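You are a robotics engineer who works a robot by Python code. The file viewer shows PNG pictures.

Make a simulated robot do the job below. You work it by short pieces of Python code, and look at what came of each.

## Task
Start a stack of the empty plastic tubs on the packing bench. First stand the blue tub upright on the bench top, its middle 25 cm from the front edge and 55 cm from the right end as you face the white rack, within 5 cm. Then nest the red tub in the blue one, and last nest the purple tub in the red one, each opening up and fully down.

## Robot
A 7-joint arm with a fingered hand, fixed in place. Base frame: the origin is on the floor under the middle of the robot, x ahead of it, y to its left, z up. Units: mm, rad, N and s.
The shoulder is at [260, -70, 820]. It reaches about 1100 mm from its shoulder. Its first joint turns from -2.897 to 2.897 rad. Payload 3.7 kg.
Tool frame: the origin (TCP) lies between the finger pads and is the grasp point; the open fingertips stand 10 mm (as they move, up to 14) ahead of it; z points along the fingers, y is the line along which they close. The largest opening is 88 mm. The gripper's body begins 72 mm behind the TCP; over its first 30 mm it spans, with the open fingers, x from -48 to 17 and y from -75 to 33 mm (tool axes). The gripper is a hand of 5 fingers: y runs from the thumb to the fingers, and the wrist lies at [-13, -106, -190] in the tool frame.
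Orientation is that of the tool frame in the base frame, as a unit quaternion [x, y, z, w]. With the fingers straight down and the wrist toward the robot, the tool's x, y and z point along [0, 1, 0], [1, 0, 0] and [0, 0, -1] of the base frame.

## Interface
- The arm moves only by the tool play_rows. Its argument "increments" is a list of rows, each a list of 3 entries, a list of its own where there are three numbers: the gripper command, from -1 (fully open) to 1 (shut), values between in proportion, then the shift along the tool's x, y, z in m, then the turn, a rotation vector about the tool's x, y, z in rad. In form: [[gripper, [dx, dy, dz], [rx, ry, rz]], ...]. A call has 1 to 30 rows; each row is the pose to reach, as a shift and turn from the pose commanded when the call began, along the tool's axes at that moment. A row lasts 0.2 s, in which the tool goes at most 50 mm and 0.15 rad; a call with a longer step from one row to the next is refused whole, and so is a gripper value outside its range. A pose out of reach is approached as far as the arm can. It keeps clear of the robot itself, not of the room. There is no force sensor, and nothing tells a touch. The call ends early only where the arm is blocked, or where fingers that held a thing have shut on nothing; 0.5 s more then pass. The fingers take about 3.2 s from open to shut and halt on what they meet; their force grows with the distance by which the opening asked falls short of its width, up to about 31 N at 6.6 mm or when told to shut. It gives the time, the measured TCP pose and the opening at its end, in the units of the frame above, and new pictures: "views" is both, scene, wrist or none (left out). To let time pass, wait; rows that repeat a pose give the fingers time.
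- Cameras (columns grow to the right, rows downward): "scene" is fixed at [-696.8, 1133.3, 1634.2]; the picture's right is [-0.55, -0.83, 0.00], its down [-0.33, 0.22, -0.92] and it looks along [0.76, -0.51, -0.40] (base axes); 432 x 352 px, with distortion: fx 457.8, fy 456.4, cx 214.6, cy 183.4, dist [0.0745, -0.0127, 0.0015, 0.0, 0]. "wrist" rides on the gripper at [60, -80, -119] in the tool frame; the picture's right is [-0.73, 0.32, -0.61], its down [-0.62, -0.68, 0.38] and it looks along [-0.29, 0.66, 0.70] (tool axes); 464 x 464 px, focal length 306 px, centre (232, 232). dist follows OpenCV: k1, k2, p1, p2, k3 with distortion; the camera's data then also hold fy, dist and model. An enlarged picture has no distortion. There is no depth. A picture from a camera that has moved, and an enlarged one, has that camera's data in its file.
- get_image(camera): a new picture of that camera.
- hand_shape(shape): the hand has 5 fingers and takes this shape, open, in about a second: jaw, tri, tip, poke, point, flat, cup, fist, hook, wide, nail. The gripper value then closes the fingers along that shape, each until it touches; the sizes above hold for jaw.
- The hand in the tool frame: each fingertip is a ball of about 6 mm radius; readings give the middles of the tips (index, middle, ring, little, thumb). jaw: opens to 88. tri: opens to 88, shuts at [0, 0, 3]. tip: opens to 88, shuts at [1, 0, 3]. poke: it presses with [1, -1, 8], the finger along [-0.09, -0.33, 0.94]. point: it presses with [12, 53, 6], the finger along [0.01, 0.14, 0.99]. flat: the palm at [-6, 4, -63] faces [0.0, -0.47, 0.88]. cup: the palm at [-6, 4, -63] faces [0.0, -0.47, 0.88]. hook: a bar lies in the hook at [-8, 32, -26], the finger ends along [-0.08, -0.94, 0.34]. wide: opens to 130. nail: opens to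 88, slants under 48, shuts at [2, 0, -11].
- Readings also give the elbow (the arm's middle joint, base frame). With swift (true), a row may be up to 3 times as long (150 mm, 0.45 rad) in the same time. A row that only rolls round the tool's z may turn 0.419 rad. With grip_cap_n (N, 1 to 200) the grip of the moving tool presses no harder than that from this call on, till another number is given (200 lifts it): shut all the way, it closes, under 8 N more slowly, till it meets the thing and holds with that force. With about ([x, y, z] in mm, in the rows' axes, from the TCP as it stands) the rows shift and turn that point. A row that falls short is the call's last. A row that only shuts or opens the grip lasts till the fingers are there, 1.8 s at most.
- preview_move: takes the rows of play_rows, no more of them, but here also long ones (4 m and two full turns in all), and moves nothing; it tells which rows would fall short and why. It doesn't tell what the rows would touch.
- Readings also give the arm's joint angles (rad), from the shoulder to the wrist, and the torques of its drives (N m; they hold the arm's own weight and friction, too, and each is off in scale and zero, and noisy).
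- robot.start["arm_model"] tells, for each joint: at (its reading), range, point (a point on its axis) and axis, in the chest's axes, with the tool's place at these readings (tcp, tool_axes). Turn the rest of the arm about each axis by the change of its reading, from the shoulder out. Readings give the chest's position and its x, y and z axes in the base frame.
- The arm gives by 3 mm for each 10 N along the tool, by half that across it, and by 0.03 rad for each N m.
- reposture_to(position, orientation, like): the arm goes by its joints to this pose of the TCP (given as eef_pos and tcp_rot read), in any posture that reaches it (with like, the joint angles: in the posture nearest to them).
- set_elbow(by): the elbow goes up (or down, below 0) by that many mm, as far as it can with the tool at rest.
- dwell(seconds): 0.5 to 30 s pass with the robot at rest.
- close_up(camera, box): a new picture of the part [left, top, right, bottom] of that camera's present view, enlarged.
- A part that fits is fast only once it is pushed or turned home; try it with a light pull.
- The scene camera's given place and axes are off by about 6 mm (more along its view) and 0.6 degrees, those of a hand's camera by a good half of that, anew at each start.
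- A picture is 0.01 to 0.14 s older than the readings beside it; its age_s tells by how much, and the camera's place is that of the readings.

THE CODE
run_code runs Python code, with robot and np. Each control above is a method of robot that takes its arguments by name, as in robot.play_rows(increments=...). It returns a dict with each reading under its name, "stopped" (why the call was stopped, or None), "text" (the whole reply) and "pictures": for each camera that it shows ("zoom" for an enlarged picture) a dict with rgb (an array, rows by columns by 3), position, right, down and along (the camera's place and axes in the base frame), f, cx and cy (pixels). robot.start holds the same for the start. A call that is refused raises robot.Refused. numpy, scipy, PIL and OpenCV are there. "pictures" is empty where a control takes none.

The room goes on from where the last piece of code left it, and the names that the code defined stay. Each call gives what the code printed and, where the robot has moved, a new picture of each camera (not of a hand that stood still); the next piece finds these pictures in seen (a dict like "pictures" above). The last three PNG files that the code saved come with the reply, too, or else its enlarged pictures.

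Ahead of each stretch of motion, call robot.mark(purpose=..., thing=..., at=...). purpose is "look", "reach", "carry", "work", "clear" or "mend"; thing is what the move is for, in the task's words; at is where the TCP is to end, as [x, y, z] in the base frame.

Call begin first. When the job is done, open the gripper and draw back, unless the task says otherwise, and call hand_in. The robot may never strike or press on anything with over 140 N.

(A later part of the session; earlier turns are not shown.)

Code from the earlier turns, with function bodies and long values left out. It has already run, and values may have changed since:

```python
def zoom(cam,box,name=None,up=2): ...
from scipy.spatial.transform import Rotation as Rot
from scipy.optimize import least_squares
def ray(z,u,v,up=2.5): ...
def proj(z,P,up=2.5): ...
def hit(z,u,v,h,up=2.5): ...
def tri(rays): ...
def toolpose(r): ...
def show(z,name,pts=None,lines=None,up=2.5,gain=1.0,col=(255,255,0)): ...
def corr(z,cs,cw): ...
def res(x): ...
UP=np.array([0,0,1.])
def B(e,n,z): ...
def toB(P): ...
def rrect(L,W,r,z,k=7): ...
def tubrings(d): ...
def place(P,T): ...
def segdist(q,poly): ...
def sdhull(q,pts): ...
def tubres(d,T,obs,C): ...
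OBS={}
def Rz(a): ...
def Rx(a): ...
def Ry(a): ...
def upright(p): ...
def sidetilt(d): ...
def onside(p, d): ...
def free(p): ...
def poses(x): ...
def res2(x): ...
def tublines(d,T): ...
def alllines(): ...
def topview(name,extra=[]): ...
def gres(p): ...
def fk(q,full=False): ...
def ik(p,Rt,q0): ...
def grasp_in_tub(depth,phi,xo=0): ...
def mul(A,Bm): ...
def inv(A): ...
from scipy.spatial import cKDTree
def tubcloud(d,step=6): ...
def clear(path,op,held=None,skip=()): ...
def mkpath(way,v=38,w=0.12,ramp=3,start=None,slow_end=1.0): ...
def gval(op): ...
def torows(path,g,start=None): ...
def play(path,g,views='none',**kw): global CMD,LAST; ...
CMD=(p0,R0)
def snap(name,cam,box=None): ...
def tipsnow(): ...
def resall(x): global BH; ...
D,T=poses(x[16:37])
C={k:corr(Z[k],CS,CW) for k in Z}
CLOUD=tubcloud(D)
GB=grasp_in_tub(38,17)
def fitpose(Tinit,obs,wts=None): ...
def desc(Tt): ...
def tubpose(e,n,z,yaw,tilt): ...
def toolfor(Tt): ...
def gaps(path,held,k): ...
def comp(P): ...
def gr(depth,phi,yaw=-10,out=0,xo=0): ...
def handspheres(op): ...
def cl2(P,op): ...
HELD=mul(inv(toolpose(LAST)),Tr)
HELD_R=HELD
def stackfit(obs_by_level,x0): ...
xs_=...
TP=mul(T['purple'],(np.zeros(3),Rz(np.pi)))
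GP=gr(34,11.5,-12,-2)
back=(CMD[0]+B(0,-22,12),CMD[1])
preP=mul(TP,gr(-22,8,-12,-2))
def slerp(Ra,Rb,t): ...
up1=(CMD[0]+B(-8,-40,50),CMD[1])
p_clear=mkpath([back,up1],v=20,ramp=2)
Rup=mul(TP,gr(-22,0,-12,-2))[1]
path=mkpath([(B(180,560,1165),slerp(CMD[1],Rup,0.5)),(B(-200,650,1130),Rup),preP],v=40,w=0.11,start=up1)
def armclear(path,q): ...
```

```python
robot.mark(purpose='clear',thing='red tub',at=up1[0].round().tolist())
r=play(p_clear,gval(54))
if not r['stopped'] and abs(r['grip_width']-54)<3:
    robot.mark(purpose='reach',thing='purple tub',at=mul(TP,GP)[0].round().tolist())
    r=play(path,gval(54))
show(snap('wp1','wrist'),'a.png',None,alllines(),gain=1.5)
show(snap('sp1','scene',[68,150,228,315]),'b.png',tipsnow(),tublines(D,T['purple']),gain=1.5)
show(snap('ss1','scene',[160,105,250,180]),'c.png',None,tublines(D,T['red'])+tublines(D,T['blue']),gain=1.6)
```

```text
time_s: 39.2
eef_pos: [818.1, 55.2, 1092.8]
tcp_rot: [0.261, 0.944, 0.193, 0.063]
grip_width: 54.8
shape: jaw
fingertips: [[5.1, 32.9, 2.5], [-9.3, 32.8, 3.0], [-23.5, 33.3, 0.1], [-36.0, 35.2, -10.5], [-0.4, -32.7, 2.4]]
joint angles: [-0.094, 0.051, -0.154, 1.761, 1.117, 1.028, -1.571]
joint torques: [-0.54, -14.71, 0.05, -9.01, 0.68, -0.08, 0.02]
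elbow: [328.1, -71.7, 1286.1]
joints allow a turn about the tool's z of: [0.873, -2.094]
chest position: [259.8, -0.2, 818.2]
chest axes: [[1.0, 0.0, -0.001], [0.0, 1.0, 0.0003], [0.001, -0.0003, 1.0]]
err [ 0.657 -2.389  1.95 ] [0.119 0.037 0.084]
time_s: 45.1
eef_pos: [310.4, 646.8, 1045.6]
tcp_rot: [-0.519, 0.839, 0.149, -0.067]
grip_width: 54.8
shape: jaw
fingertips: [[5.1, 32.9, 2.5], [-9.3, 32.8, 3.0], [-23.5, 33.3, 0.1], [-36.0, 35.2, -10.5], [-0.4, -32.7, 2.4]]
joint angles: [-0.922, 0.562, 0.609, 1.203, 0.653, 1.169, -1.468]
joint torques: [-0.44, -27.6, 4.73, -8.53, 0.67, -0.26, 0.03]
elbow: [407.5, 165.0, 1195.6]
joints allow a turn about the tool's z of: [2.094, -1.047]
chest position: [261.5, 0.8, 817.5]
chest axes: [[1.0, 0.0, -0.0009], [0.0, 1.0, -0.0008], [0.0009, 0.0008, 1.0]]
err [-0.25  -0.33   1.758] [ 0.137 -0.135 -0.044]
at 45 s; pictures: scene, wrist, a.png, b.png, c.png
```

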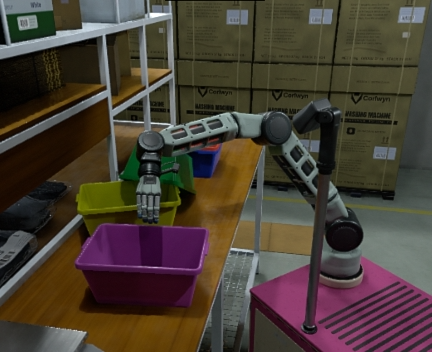

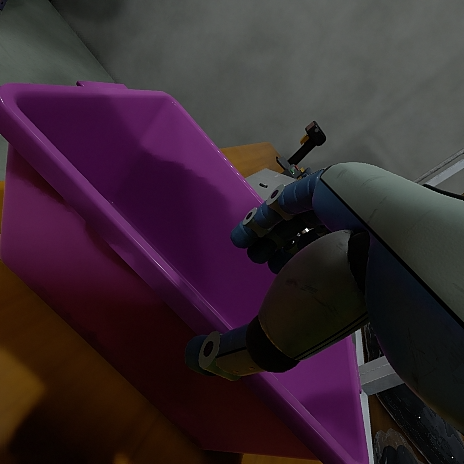

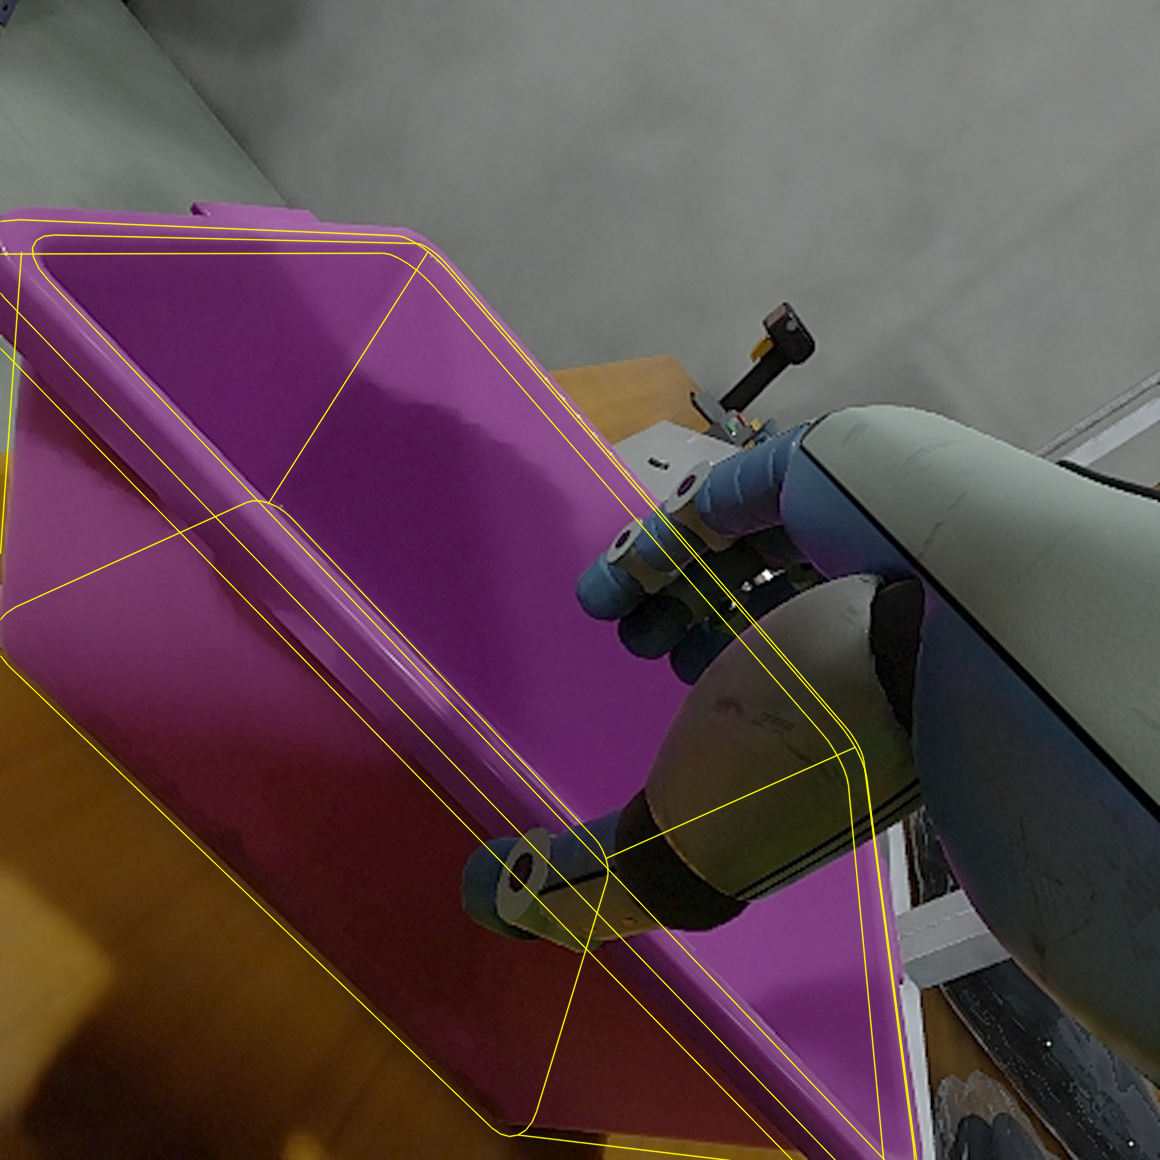

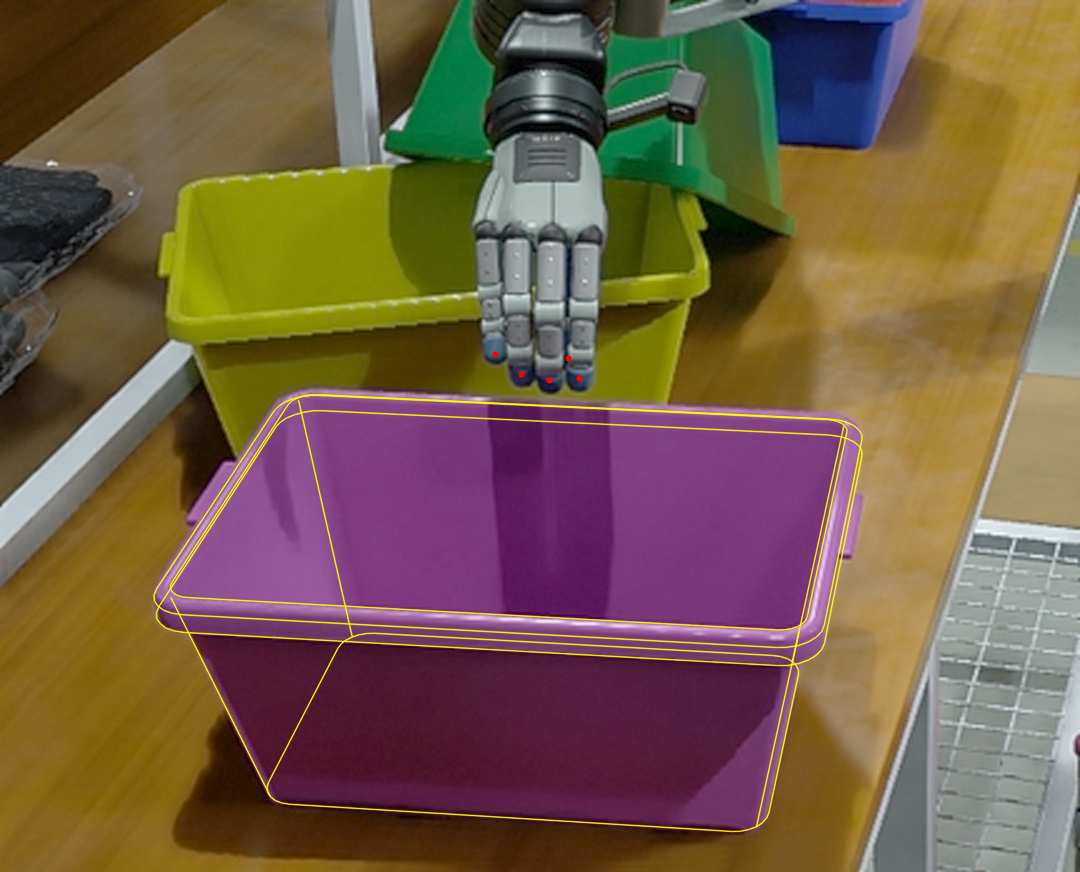

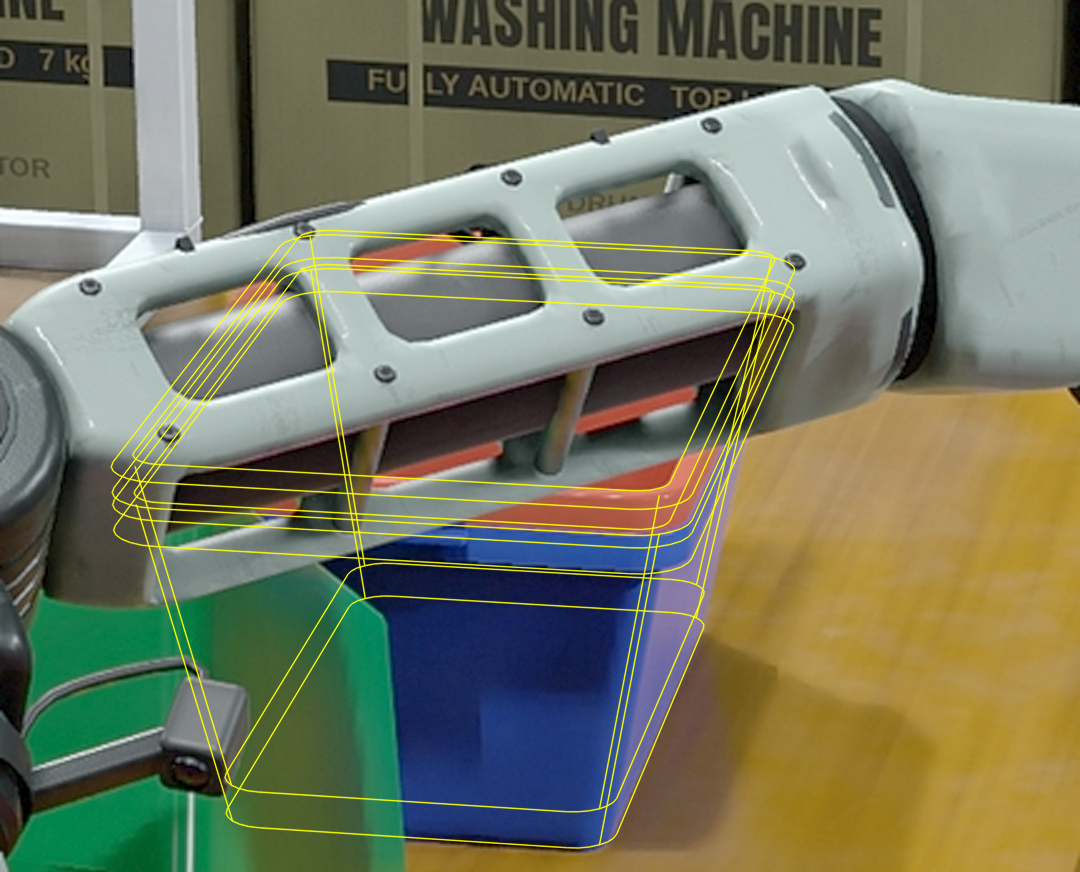

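```python
obsp=OBS['purple']+[('wp1','rim',[(25,208),(180,214),(400,229),(440,253),(550,372),(650,492),(876,845),(919,1150),(0,338)]),('wp1','lip',[(100,438),(300,645),(470,820),(780,1137)]),('wp1','body',[(20,380),(2,600),(5,660),(200,835),(490,1115),(640,1134),(770,1146)])]
sp_=least_squares(lambda p:tubres(D,upright(p),obsp,C),[-335,666,np.radians(-83.7)],x_scale=[5,5,.02],loss='soft_l1')
TP=T['purple']=upright(sp_.x);print(desc(TP),np.round(sp_.fun[-20:],1))
ERR=B(0,0,1.6)
G=comp(mul(TP,GP));path=mkpath([G],v=18,ramp=2)
print(clear(path,40))
robot.mark(purpose='reach',thing='purple tub',at=G[0].round().tolist())
gs=[gval(o) for o in np.interp(np.arange(len(path)),[0,1,len(path)-1],[54,54,30])]
r=play(path+[G],gs+[1])
show(snap('wp2','wrist'),'a.png',None,tublines(D,TP),gain=1.7)
show(snap('sp2','scene',[68,150,228,315]),'b.png',tipsnow(),tublines(D,TP),gain=1.5)
```

```text
(array([-337. ,  665.6,  887.8]), array([-83.8,   0. ,   0. ])) [ 1.   1.4  0.5 -0.8  0.9  0.  -1.8 -1.7 -0.  -0.7 -0.4 -0.4 -0.9 -1.1
 -0.6  1.6 -1.7 -1.2 -3.9 -5. ]
{'hand-purple': (7, 2), 'hand-yellow': (33, 5), 'hand-red': (434, 5), 'hand-blue': (437, 5), 'hand-green': (61, 5)}
time_s: 48.1
eef_pos: [299.9, 653.8, 987.8]
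tcp_rot: [-0.514, 0.836, 0.174, -0.082]
grip_width: 0.0
shape: jaw
fingertips: [[4.7, 3.3, 4.2], [-8.4, 1.9, 1.5], [-23.0, -0.4, 0.7], [-36.5, 2.4, -9.8], [-0.3, -7.2, 2.8]]
joint angles: [-0.883, 0.604, 0.654, 1.325, 0.719, 1.052, -1.595]
joint torques: [-0.94, -28.32, 5.69, -8.99, 0.75, -0.09, 0.06]
elbow: [426.4, 170.2, 1185.5]
joints allow a turn about the tool's z of: [1.92, -1.396]
chest position: [261.5, 0.8, 817.5]
chest axes: [[1.0, 0.0, -0.0009], [0.0, 1.0, -0.0009], [0.0009, 0.0009, 1.0]]
err [-0.415 -0.795  0.524] [ 0.248 -0.225  0.249]
at 48 s; pictures: scene, wrist, a.png, b.png
```

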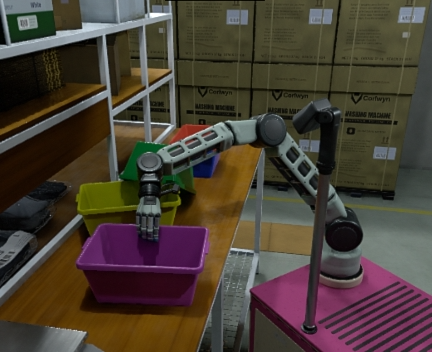

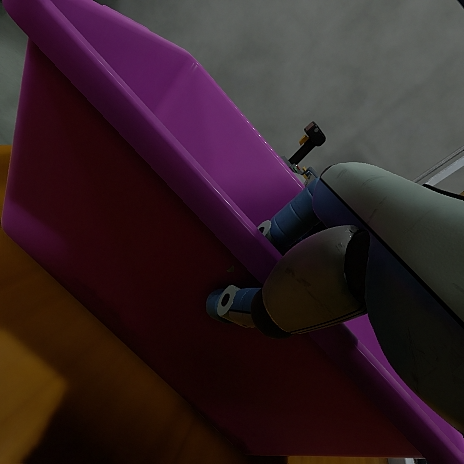

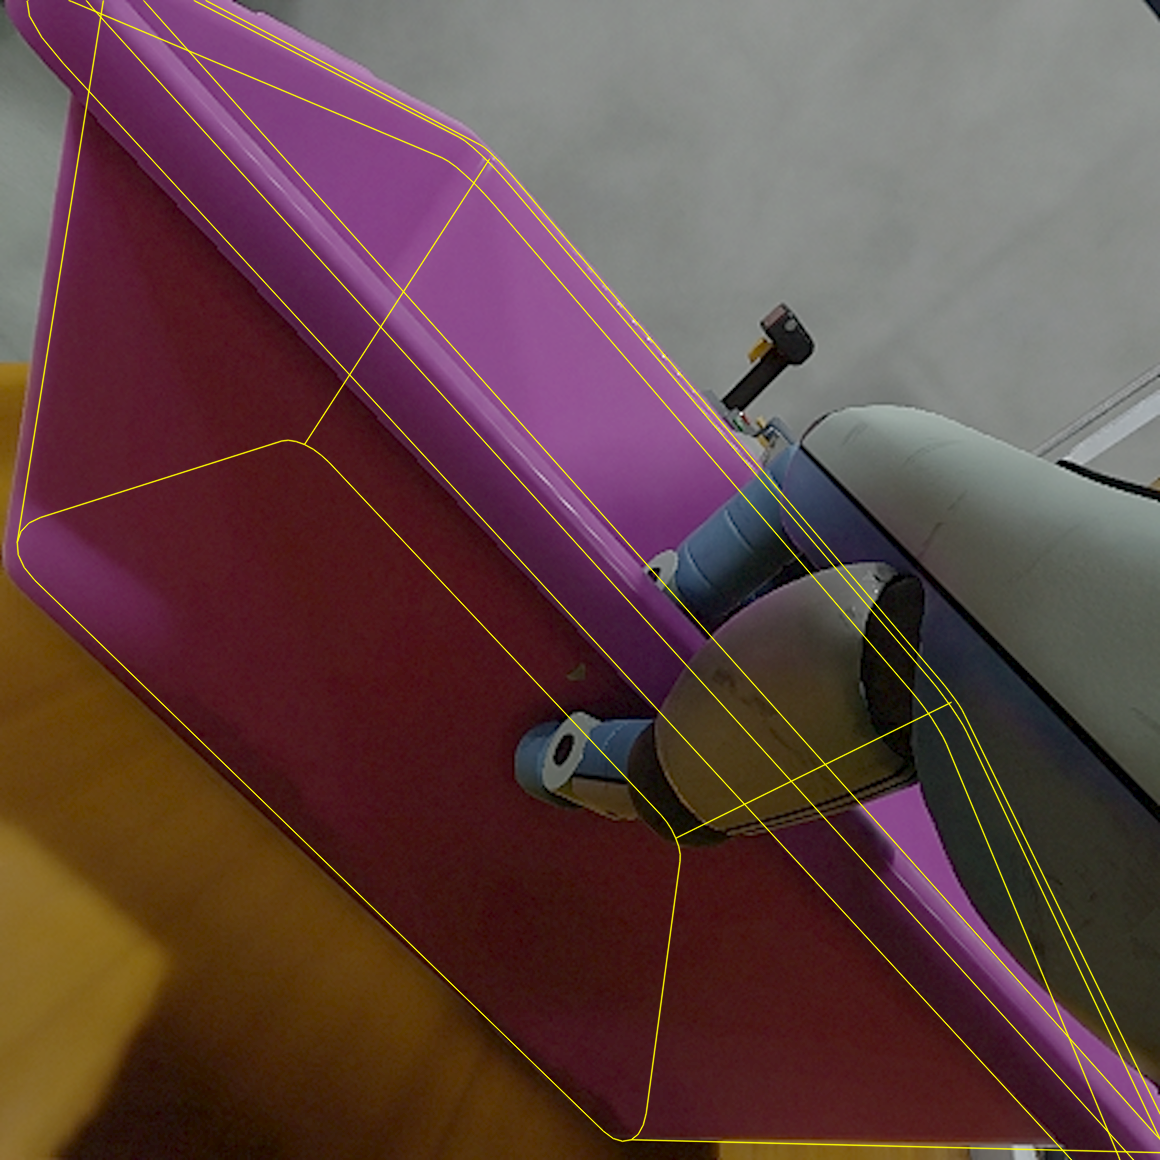

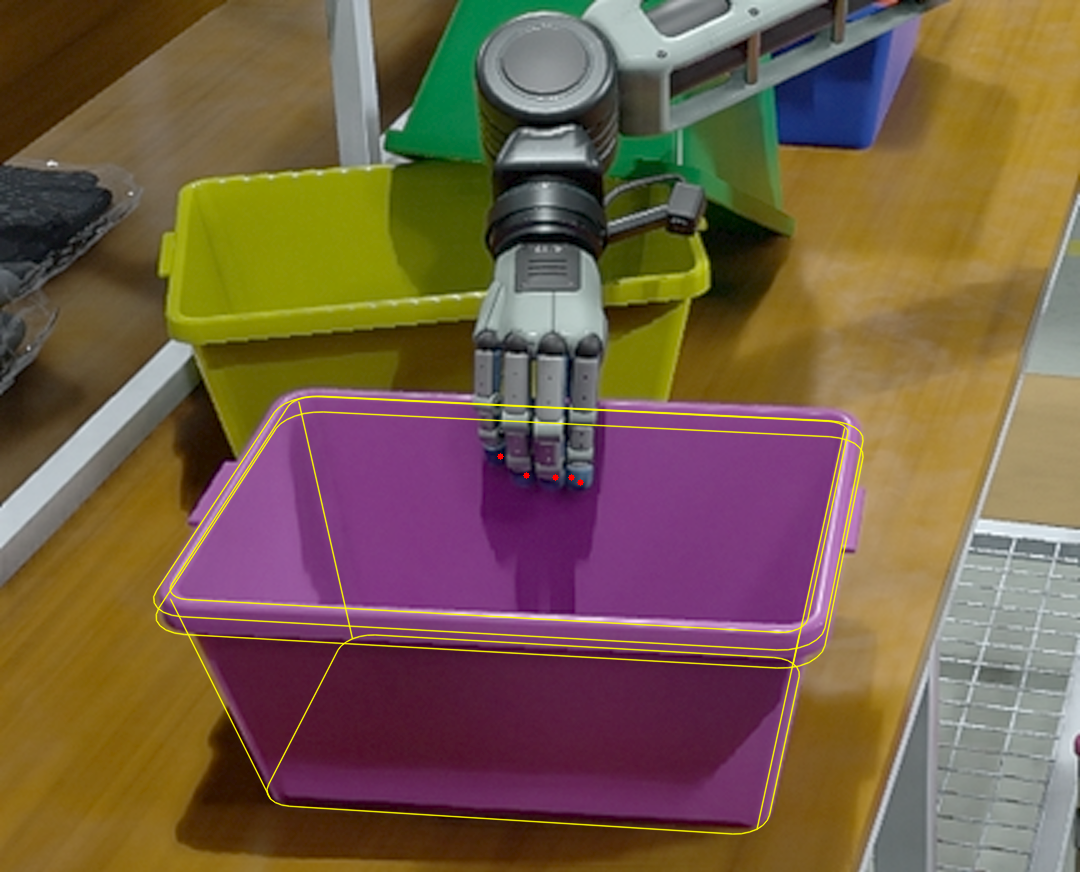

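```python
HELD=mul(inv(toolpose(LAST)),TP)
eb,nb,_=toB(T['blue'][0]);yb=desc(T['blue'])[1][0];print(eb,nb,yb)
HM=((HELD[0]+HELD_R[0])/2,slerp(HELD[1],HELD_R[1],0.5))
way=[toolfor(tubpose(-337,660,70,-84,0)),toolfor(tubpose(-265,630,225,-96,0)),mul(tubpose(90,630,305,-138,0),inv(HM)),mul(tubpose(455,715,245,-172,0),inv(HM)),mul(tubpose(eb,nb,185,yb,0),inv(HM)),mul(tubpose(eb,nb,152,yb,0),inv(HM))]
path=mkpath(way,v=42,w=0.10,ramp=2.5)
print(len(path),clear(path,0,HELD,skip=['purple']))
gg={k:gaps(path,HELD,k) for k in ['green','yellow','red']};print(gg)
print(np.array([toB(P[0]) for P in path]).round())
print(robot.preview_move(increments=torows(path[-30:],1))['text'])
```

```text
543.7518642245235 733.8702212869329 -177.5
28 {'hand-yellow': (40, 0), 'tub-yellow': (92, 0), 'hand-red': (91, 27), 'tub-red': (20, 27), 'hand-blue': (105, 27), 'tub-blue': (28, 27), 'hand-green': (67, 0), 'tub-green': (44, 13), 'tub low': [8, 33, 74, 114, 152, 187, 218, 241, 256, 269, 280, 288, 295, 300, 303, 303, 300, 295, 289, 281, 272, 262, 250, 235, 215, 183, 158, 150], 'tub nmax': 847}
{'green': [150, 150, 150, 150, 150, 150, 150, 150, 136, 118, 90, 62, 45, 44, 47, 49, 53, 56, 55, 63, 78, 91, 103, 111, 118, 123, 114, 112], 'yellow': [92, 95, 112, 118, 114, 109, 110, 112, 122, 135, 146, 150, 150, 150, 150, 150, 150, 150, 150, 150, 150, 150, 150, 150, 150, 150, 150, 150], 'red': [150, 150, 150, 150, 150, 150, 150, 150, 150, 150, 150, 150, 150, 150, 150, 150, 150, 150, 141, 134, 126, 116, 104, 89, 70, 44, 24, 20]}
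[[-250.  675.  996.]
 [-250.  673. 1021.]
 [-250.  668. 1062.]
 [-243.  659. 1102.]
 [-229.  648. 1140.]
 [-210.  636. 1175.]
 [-186.  623. 1206.]
 [-153.  611. 1228.]
 [-116.  601. 1244.]
 [ -77.  593. 1257.]
 [ -37.  585. 1268.]
 [   3.  578. 1277.]
 [  44.  573. 1284.]
 [  85.  568. 1289.]
 [ 127.  566. 1292.]
 [ 168.  566. 1292.]
 [ 210.  570. 1289.]
 [ 251.  577. 1285.]
 [ 291.  585. 1278.]
 [ 331.  595. 1271.]
 [ 370.  605. 1262.]
 [ 409.  615. 1251.]
 [ 448.  626. 1239.]
 [ 486.  634. 1224.]
 [ 522.  642. 1204.]
 [ 547.  648. 1173.]
 [ 547.  648. 1148.]
 [ 547.  648. 1139.]]
every row is in reach
fingertips at the last pose, as now bent (base frame): [[842.0, 77.0, 1138.0], [853.0, 69.0, 1140.0], [864.0, 60.0, 1140.0], [874.0, 52.0, 1152.0], [842.0, 67.0, 1135.0]]
at 48 s; pictures: scene, wrist
```

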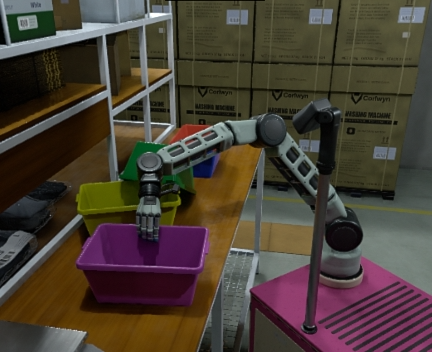

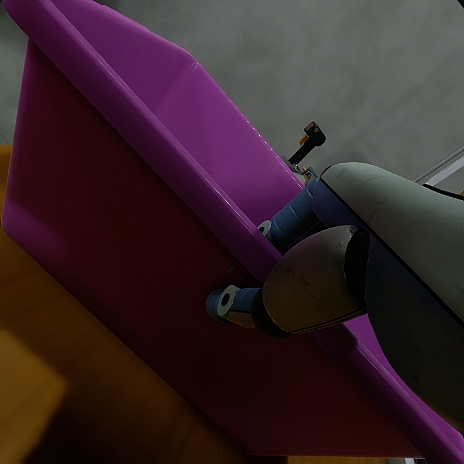

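```python
robot.mark(purpose='carry',thing='purple tub',at=mul(tubpose(eb,nb,62,yb,0),inv(HM))[0].round().tolist())
r=play(path,1)
T['purple']=mul(toolpose(LAST),HM)
show(snap('wp3','wrist'),'a.png',None,tublines(D,T['purple'])+tublines(D,T['red']),gain=1.6)
show(snap('sp3','scene',[155,78,255,180]),'b.png',None,tublines(D,T['purple'])+tublines(D,T['red']),gain=1.6)
show(C['sp3'],'c.png',gain=1.6)
```

```text
time_s: 54.2
eef_pos: [846.1, 68.8, 1140.9]
tcp_rot: [0.248, 0.949, 0.187, 0.063]
grip_width: 0.0
shape: jaw
fingertips: [[4.9, 4.3, 3.9], [-8.1, 1.7, 1.2], [-22.7, -1.1, 0.1], [-35.1, 0.1, -10.7], [0.7, -6.0, 2.5]]
joint angles: [-0.063, 0.11, -0.099, 1.567, 1.04, 1.094, -1.436]
joint torques: [-0.79, -18.25, 0.45, -10.59, 1.2, 0.06, 0.02]
elbow: [353.8, -68.3, 1279.4]
joints allow a turn about the tool's z of: [3.316, -1.571]
chest position: [261.0, -0.5, 818.6]
chest axes: [[1.0, 0.0, -0.0012], [0.0, 1.0, 0.0003], [0.0012, -0.0003, 1.0]]
err [ 2.951 -0.976  1.62 ] [0.084 0.095 0.306]
at 54 s; pictures: scene, wrist, a.png, b.png, c.png
```

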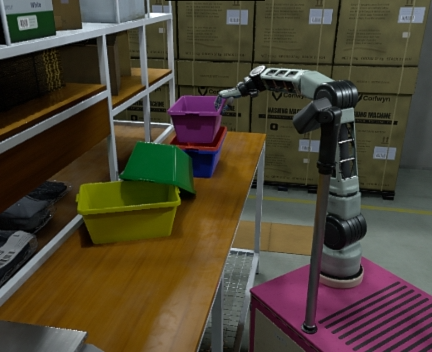

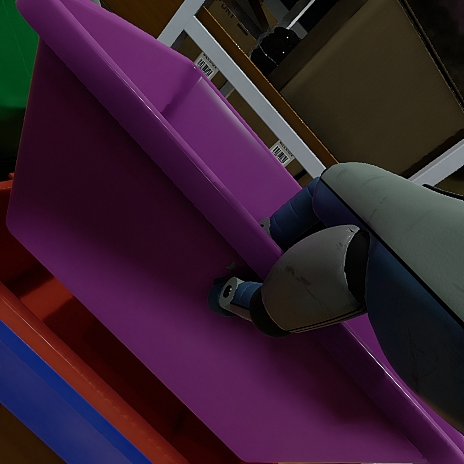

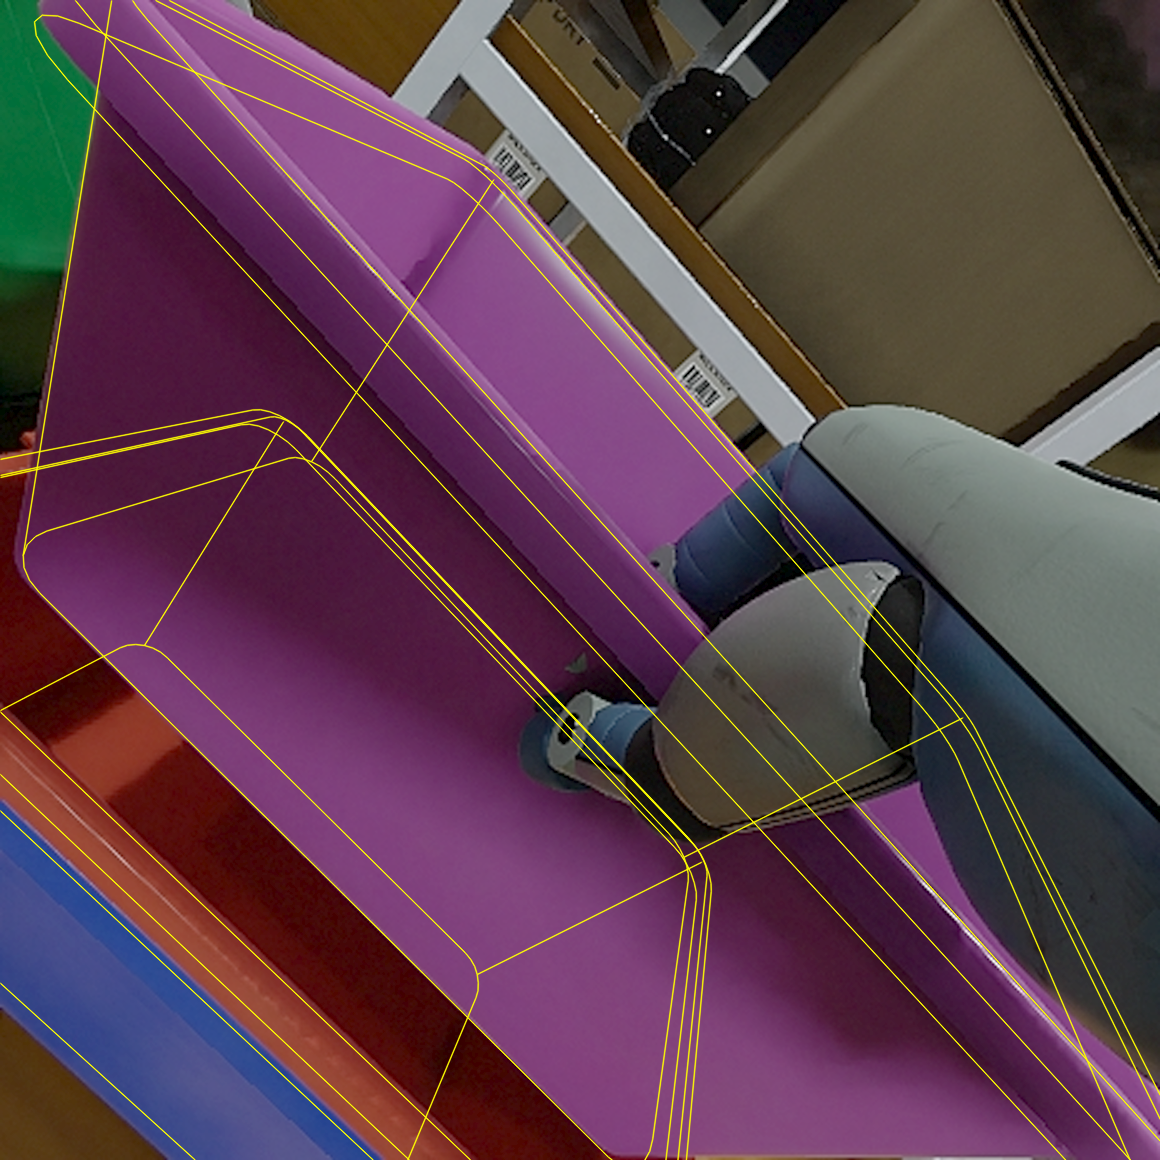

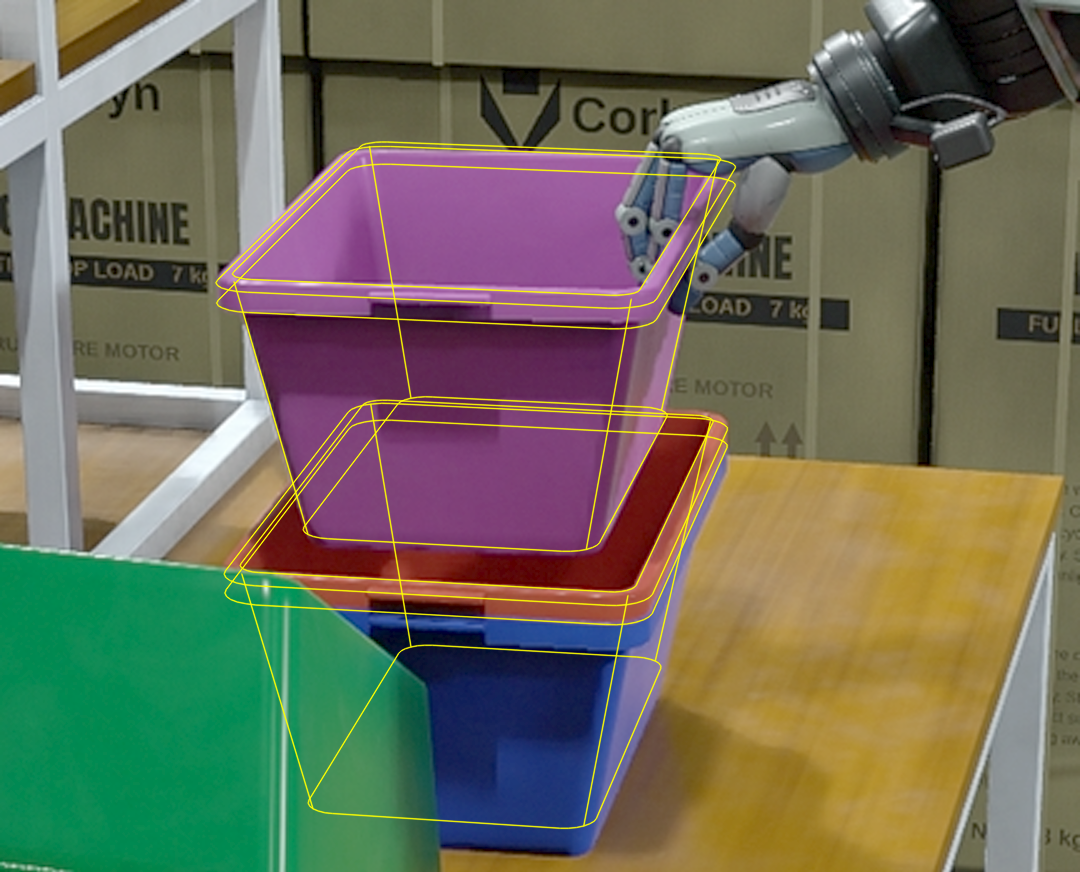

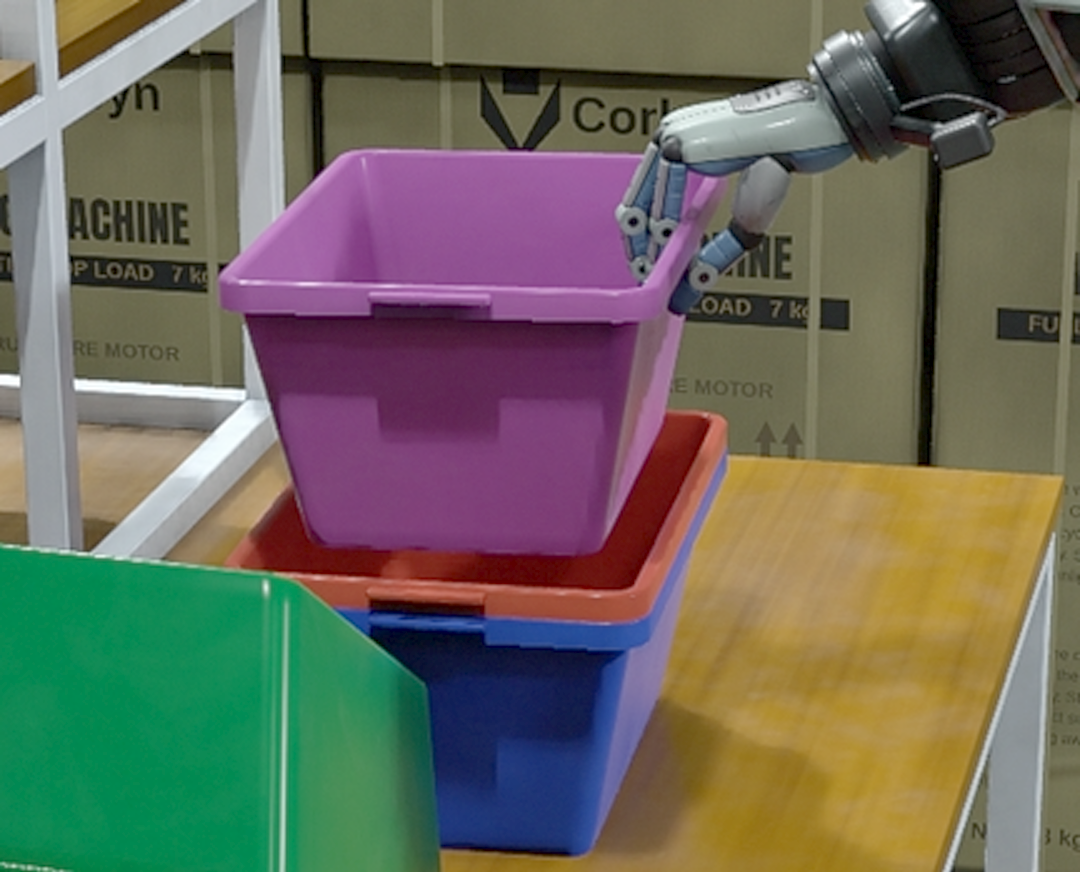

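```python
Tp=fitpose(T['purple'],[('wp3','body',[(97,95),(58,320),(16,550),(22,578),(200,758),(400,953),(600,1147),(800,1157),(1040,1157)]),
('wp3','rim',[(215,3),(380,97),(470,148),(500,178),(640,332),(752,463),(40,15),(75,66)]),('wp3','lip',[(200,203),(420,440),(620,660)]),
('sp3','rim',[(370,149),(500,151),(635,154),(335,160),(280,217),(225,271),(219,295),(228,310)]),('sp3','body',[(684,320),(666,410),(635,482),(600,548),(560,555),(440,551),(330,547),(244,318),(275,420),(305,525)]),('sp3','lip',[(300,316),(520,321),(620,323),(660,308)])])
print(desc(Tp));T['purple']=Tp
HELD=mul(inv(toolpose(LAST)),Tp);Gt=inv(HELD);print(Gt[0],np.degrees(Rot.from_matrix(GB[1].T@Gt[1]).as_rotvec()))
xs_=stackfit({0:[('sp3','body',[(688,570),(660,697),(592,850),(560,854),(450,849)]),('sp3','lip',[(520,647),(620,651),(650,635)]),('wp3','body',[(0,1008),(165,1157)])],
1:[('sp3','rim',[(680,410),(712,413),(727,428),(285,492),(232,557)]),('sp3','lip',[(520,618),(620,623)]),('wp3','rim',[(0,455)]),('wp3','inner',[(0,705),(250,940),(480,1155)]),('wp3','lip',[(0,800),(200,990),(378,1157)])]},xs_)
T['blue']=upright(xs_[:3]);T['red']=(T['blue'][0]+UP*14,T['blue'][1])
eb,nb,_=toB(T['blue'][0]);yb=desc(T['blue'])[1][0]
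ERR=B(1.5,0,1.5)
path=mkpath([comp(toolfor(tubpose(eb,nb+1,110,yb,0))),comp(toolfor(tubpose(eb,nb+1,14+48,yb,0)))],v=16,w=0.05,ramp=2,slow_end=1.5)
print(toB(path[-1][0]),gaps(path,HELD,'red'))
pv=robot.preview_move(increments=torows(path,1))['text'];print(len(path),pv)
if pv.startswith('every') and np.linalg.norm(Gt[0]-[0,87,100])<7 and abs(eb-544)<6 and abs(nb-733)<4:
    robot.mark(purpose='carry',thing='purple tub',at=path[-1][0].round().tolist())
    r=play(path,1)
    T['purple']=mul(toolpose(LAST),HELD);print(desc(T['purple']))
    show(snap('wp4','wrist'),'a.png',gain=1.6)
    show(snap('sp4','scene',[160,105,250,180]),'b.png',gain=1.6)
```

```text
fit [ 1.444 -0.746 -0.739] [ 1.073 -0.782  1.339] [ 0.4 -0.7 -1.2 -0.6  0.1  0.2  0.4 -0.9 -1.3 -1.2 -0.2  0.5  0.1  2.
  2.1  0.1 -0.3 -0.2 -0.9 -0.5 -0.3 -0.5 -1.  -0.2 -0.5  0.2 -0.6 -0.7
  0.6  0.8  1.2  0.7  0.7  0.3 -0.  -1.  -1.  -0.   0.4  0.7  0.8 -0.8]
(array([ 544.3,  731.8, 1040.5]), array([-176.4,   -1. ,    1.2]))
[ 1.725 87.056 98.563] [  4.072   2.68  -11.788]
[544.089 734.882   3.184  14.572] 182.43496433501895 [ 0.7  1.7  1.3 -2.6 -1.5 -0.2 -0.4 -0.8 -0.5 -0.7 -0.2  0.   0.8 -1.8
 -1.   0.1  0.4  0.7  0.7 -0.6 -2.1 -0.4  0.1  0. ]
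[ 544.511  648.831 1046.884] [21, 20, 18, 16, 14, 11, 9, 8, 8]
9 every row is in reach
fingertips at the last pose, as now bent (base frame): [[842.0, 80.0, 1046.0], [851.0, 71.0, 1048.0], [862.0, 61.0, 1049.0], [871.0, 52.0, 1060.0], [840.0, 70.0, 1044.0]]
time_s: 57.0
eef_pos: [843.6, 73.3, 1048.4]
tcp_rot: [0.254, 0.945, 0.191, 0.076]
grip_width: 0.0
shape: jaw
fingertips: [[5.4, 2.9, 4.0], [-8.1, 1.7, 1.2], [-23.3, -0.2, -0.8], [-34.1, -0.8, -11.0], [0.7, -6.0, 2.5]]
joint angles: [-0.054, 0.115, -0.079, 1.794, 1.183, 0.949, -1.691]
joint torques: [-1.21, -18.81, 0.52, -9.89, 1.03, -0.09, 0.1]
elbow: [355.7, -66.2, 1278.2]
joints allow a turn about the tool's z of: [0.698, -2.094]
chest position: [260.9, -0.5, 818.7]
chest axes: [[1.0, 0.0, -0.0011], [0.0, 1.0, 0.0003], [0.0011, -0.0003, 1.0]]
err [ 0.12  -0.439  1.516] [ 0.063  0.13  -0.14 ]
(array([542.4, 735.3, 949.7]), array([-177.4,   -0. ,    0.1]))
at 57 s; pictures: scene, wrist, a.png, b.png
```

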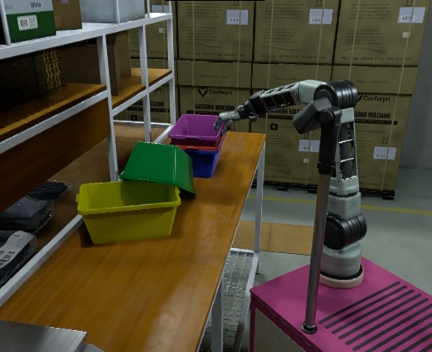

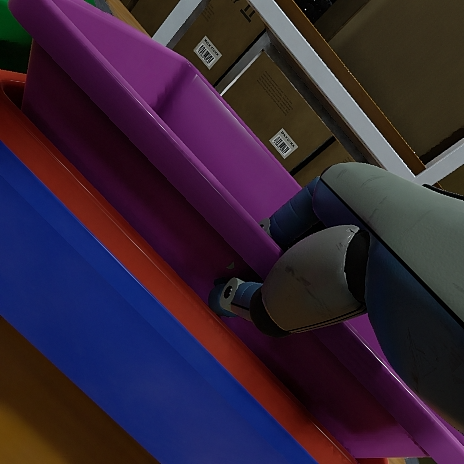

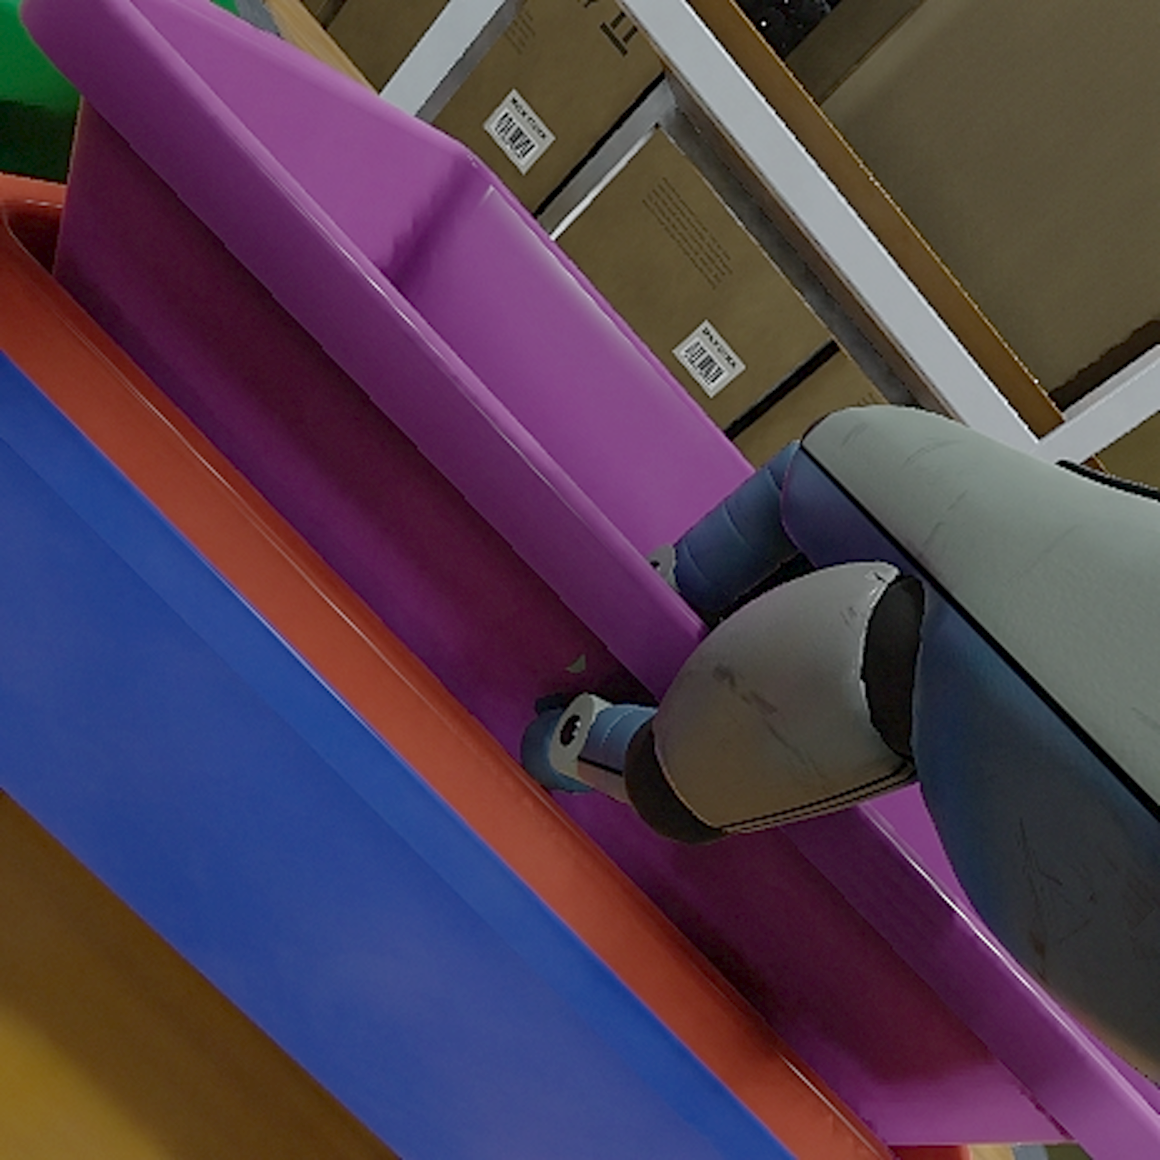

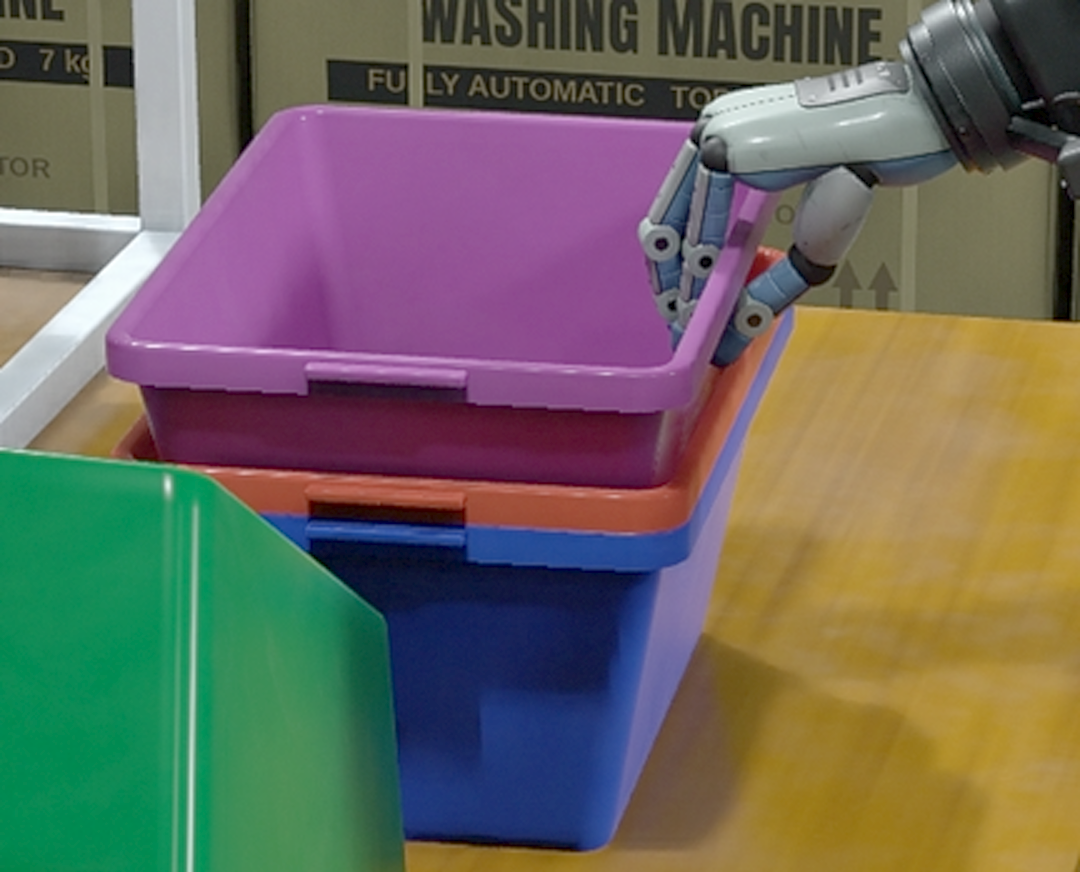

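```python
path=[(CMD[0]+B(0,0,dz),CMD[1]) for dz in [2.5,4,5.5,6.5,7.5,8.5,9.5,10.5,11.5]]
robot.mark(purpose='clear',thing='purple tub',at=path[-1][0].round().tolist())
r=play(path,gval(56))
show(snap('wp5','wrist'),'a.png',gain=1.6)
show(snap('sp5','scene',[160,105,250,180]),'b.png',gain=1.6)
```

```text
time_s: 59.1
eef_pos: [842.9, 72.8, 1059.2]
tcp_rot: [0.256, 0.944, 0.192, 0.077]
grip_width: 57.0
shape: jaw
fingertips: [[4.7, 33.5, 3.1], [-8.8, 34.3, 2.7], [-23.3, 33.9, -0.2], [-34.8, 34.0, -8.9], [0.3, -34.8, 2.6]]
joint angles: [-0.056, 0.108, -0.08, 1.773, 1.166, 0.96, -1.66]
joint torques: [-0.97, -16.63, 0.38, -8.78, 0.53, -0.12, 0.08]
elbow: [352.6, -67.6, 1277.0]
joints allow a turn about the tool's z of: [0.698, -2.094]
chest position: [260.8, -0.5, 818.7]
chest axes: [[1.0, 0.0, -0.001], [0.0, 1.0, 0.0003], [0.001, -0.0003, 1.0]]
err [-0.021 -1.288  0.816] [-0.078 -0.001  0.093]
at 59 s; pictures: scene, wrist, a.png, b.png
```

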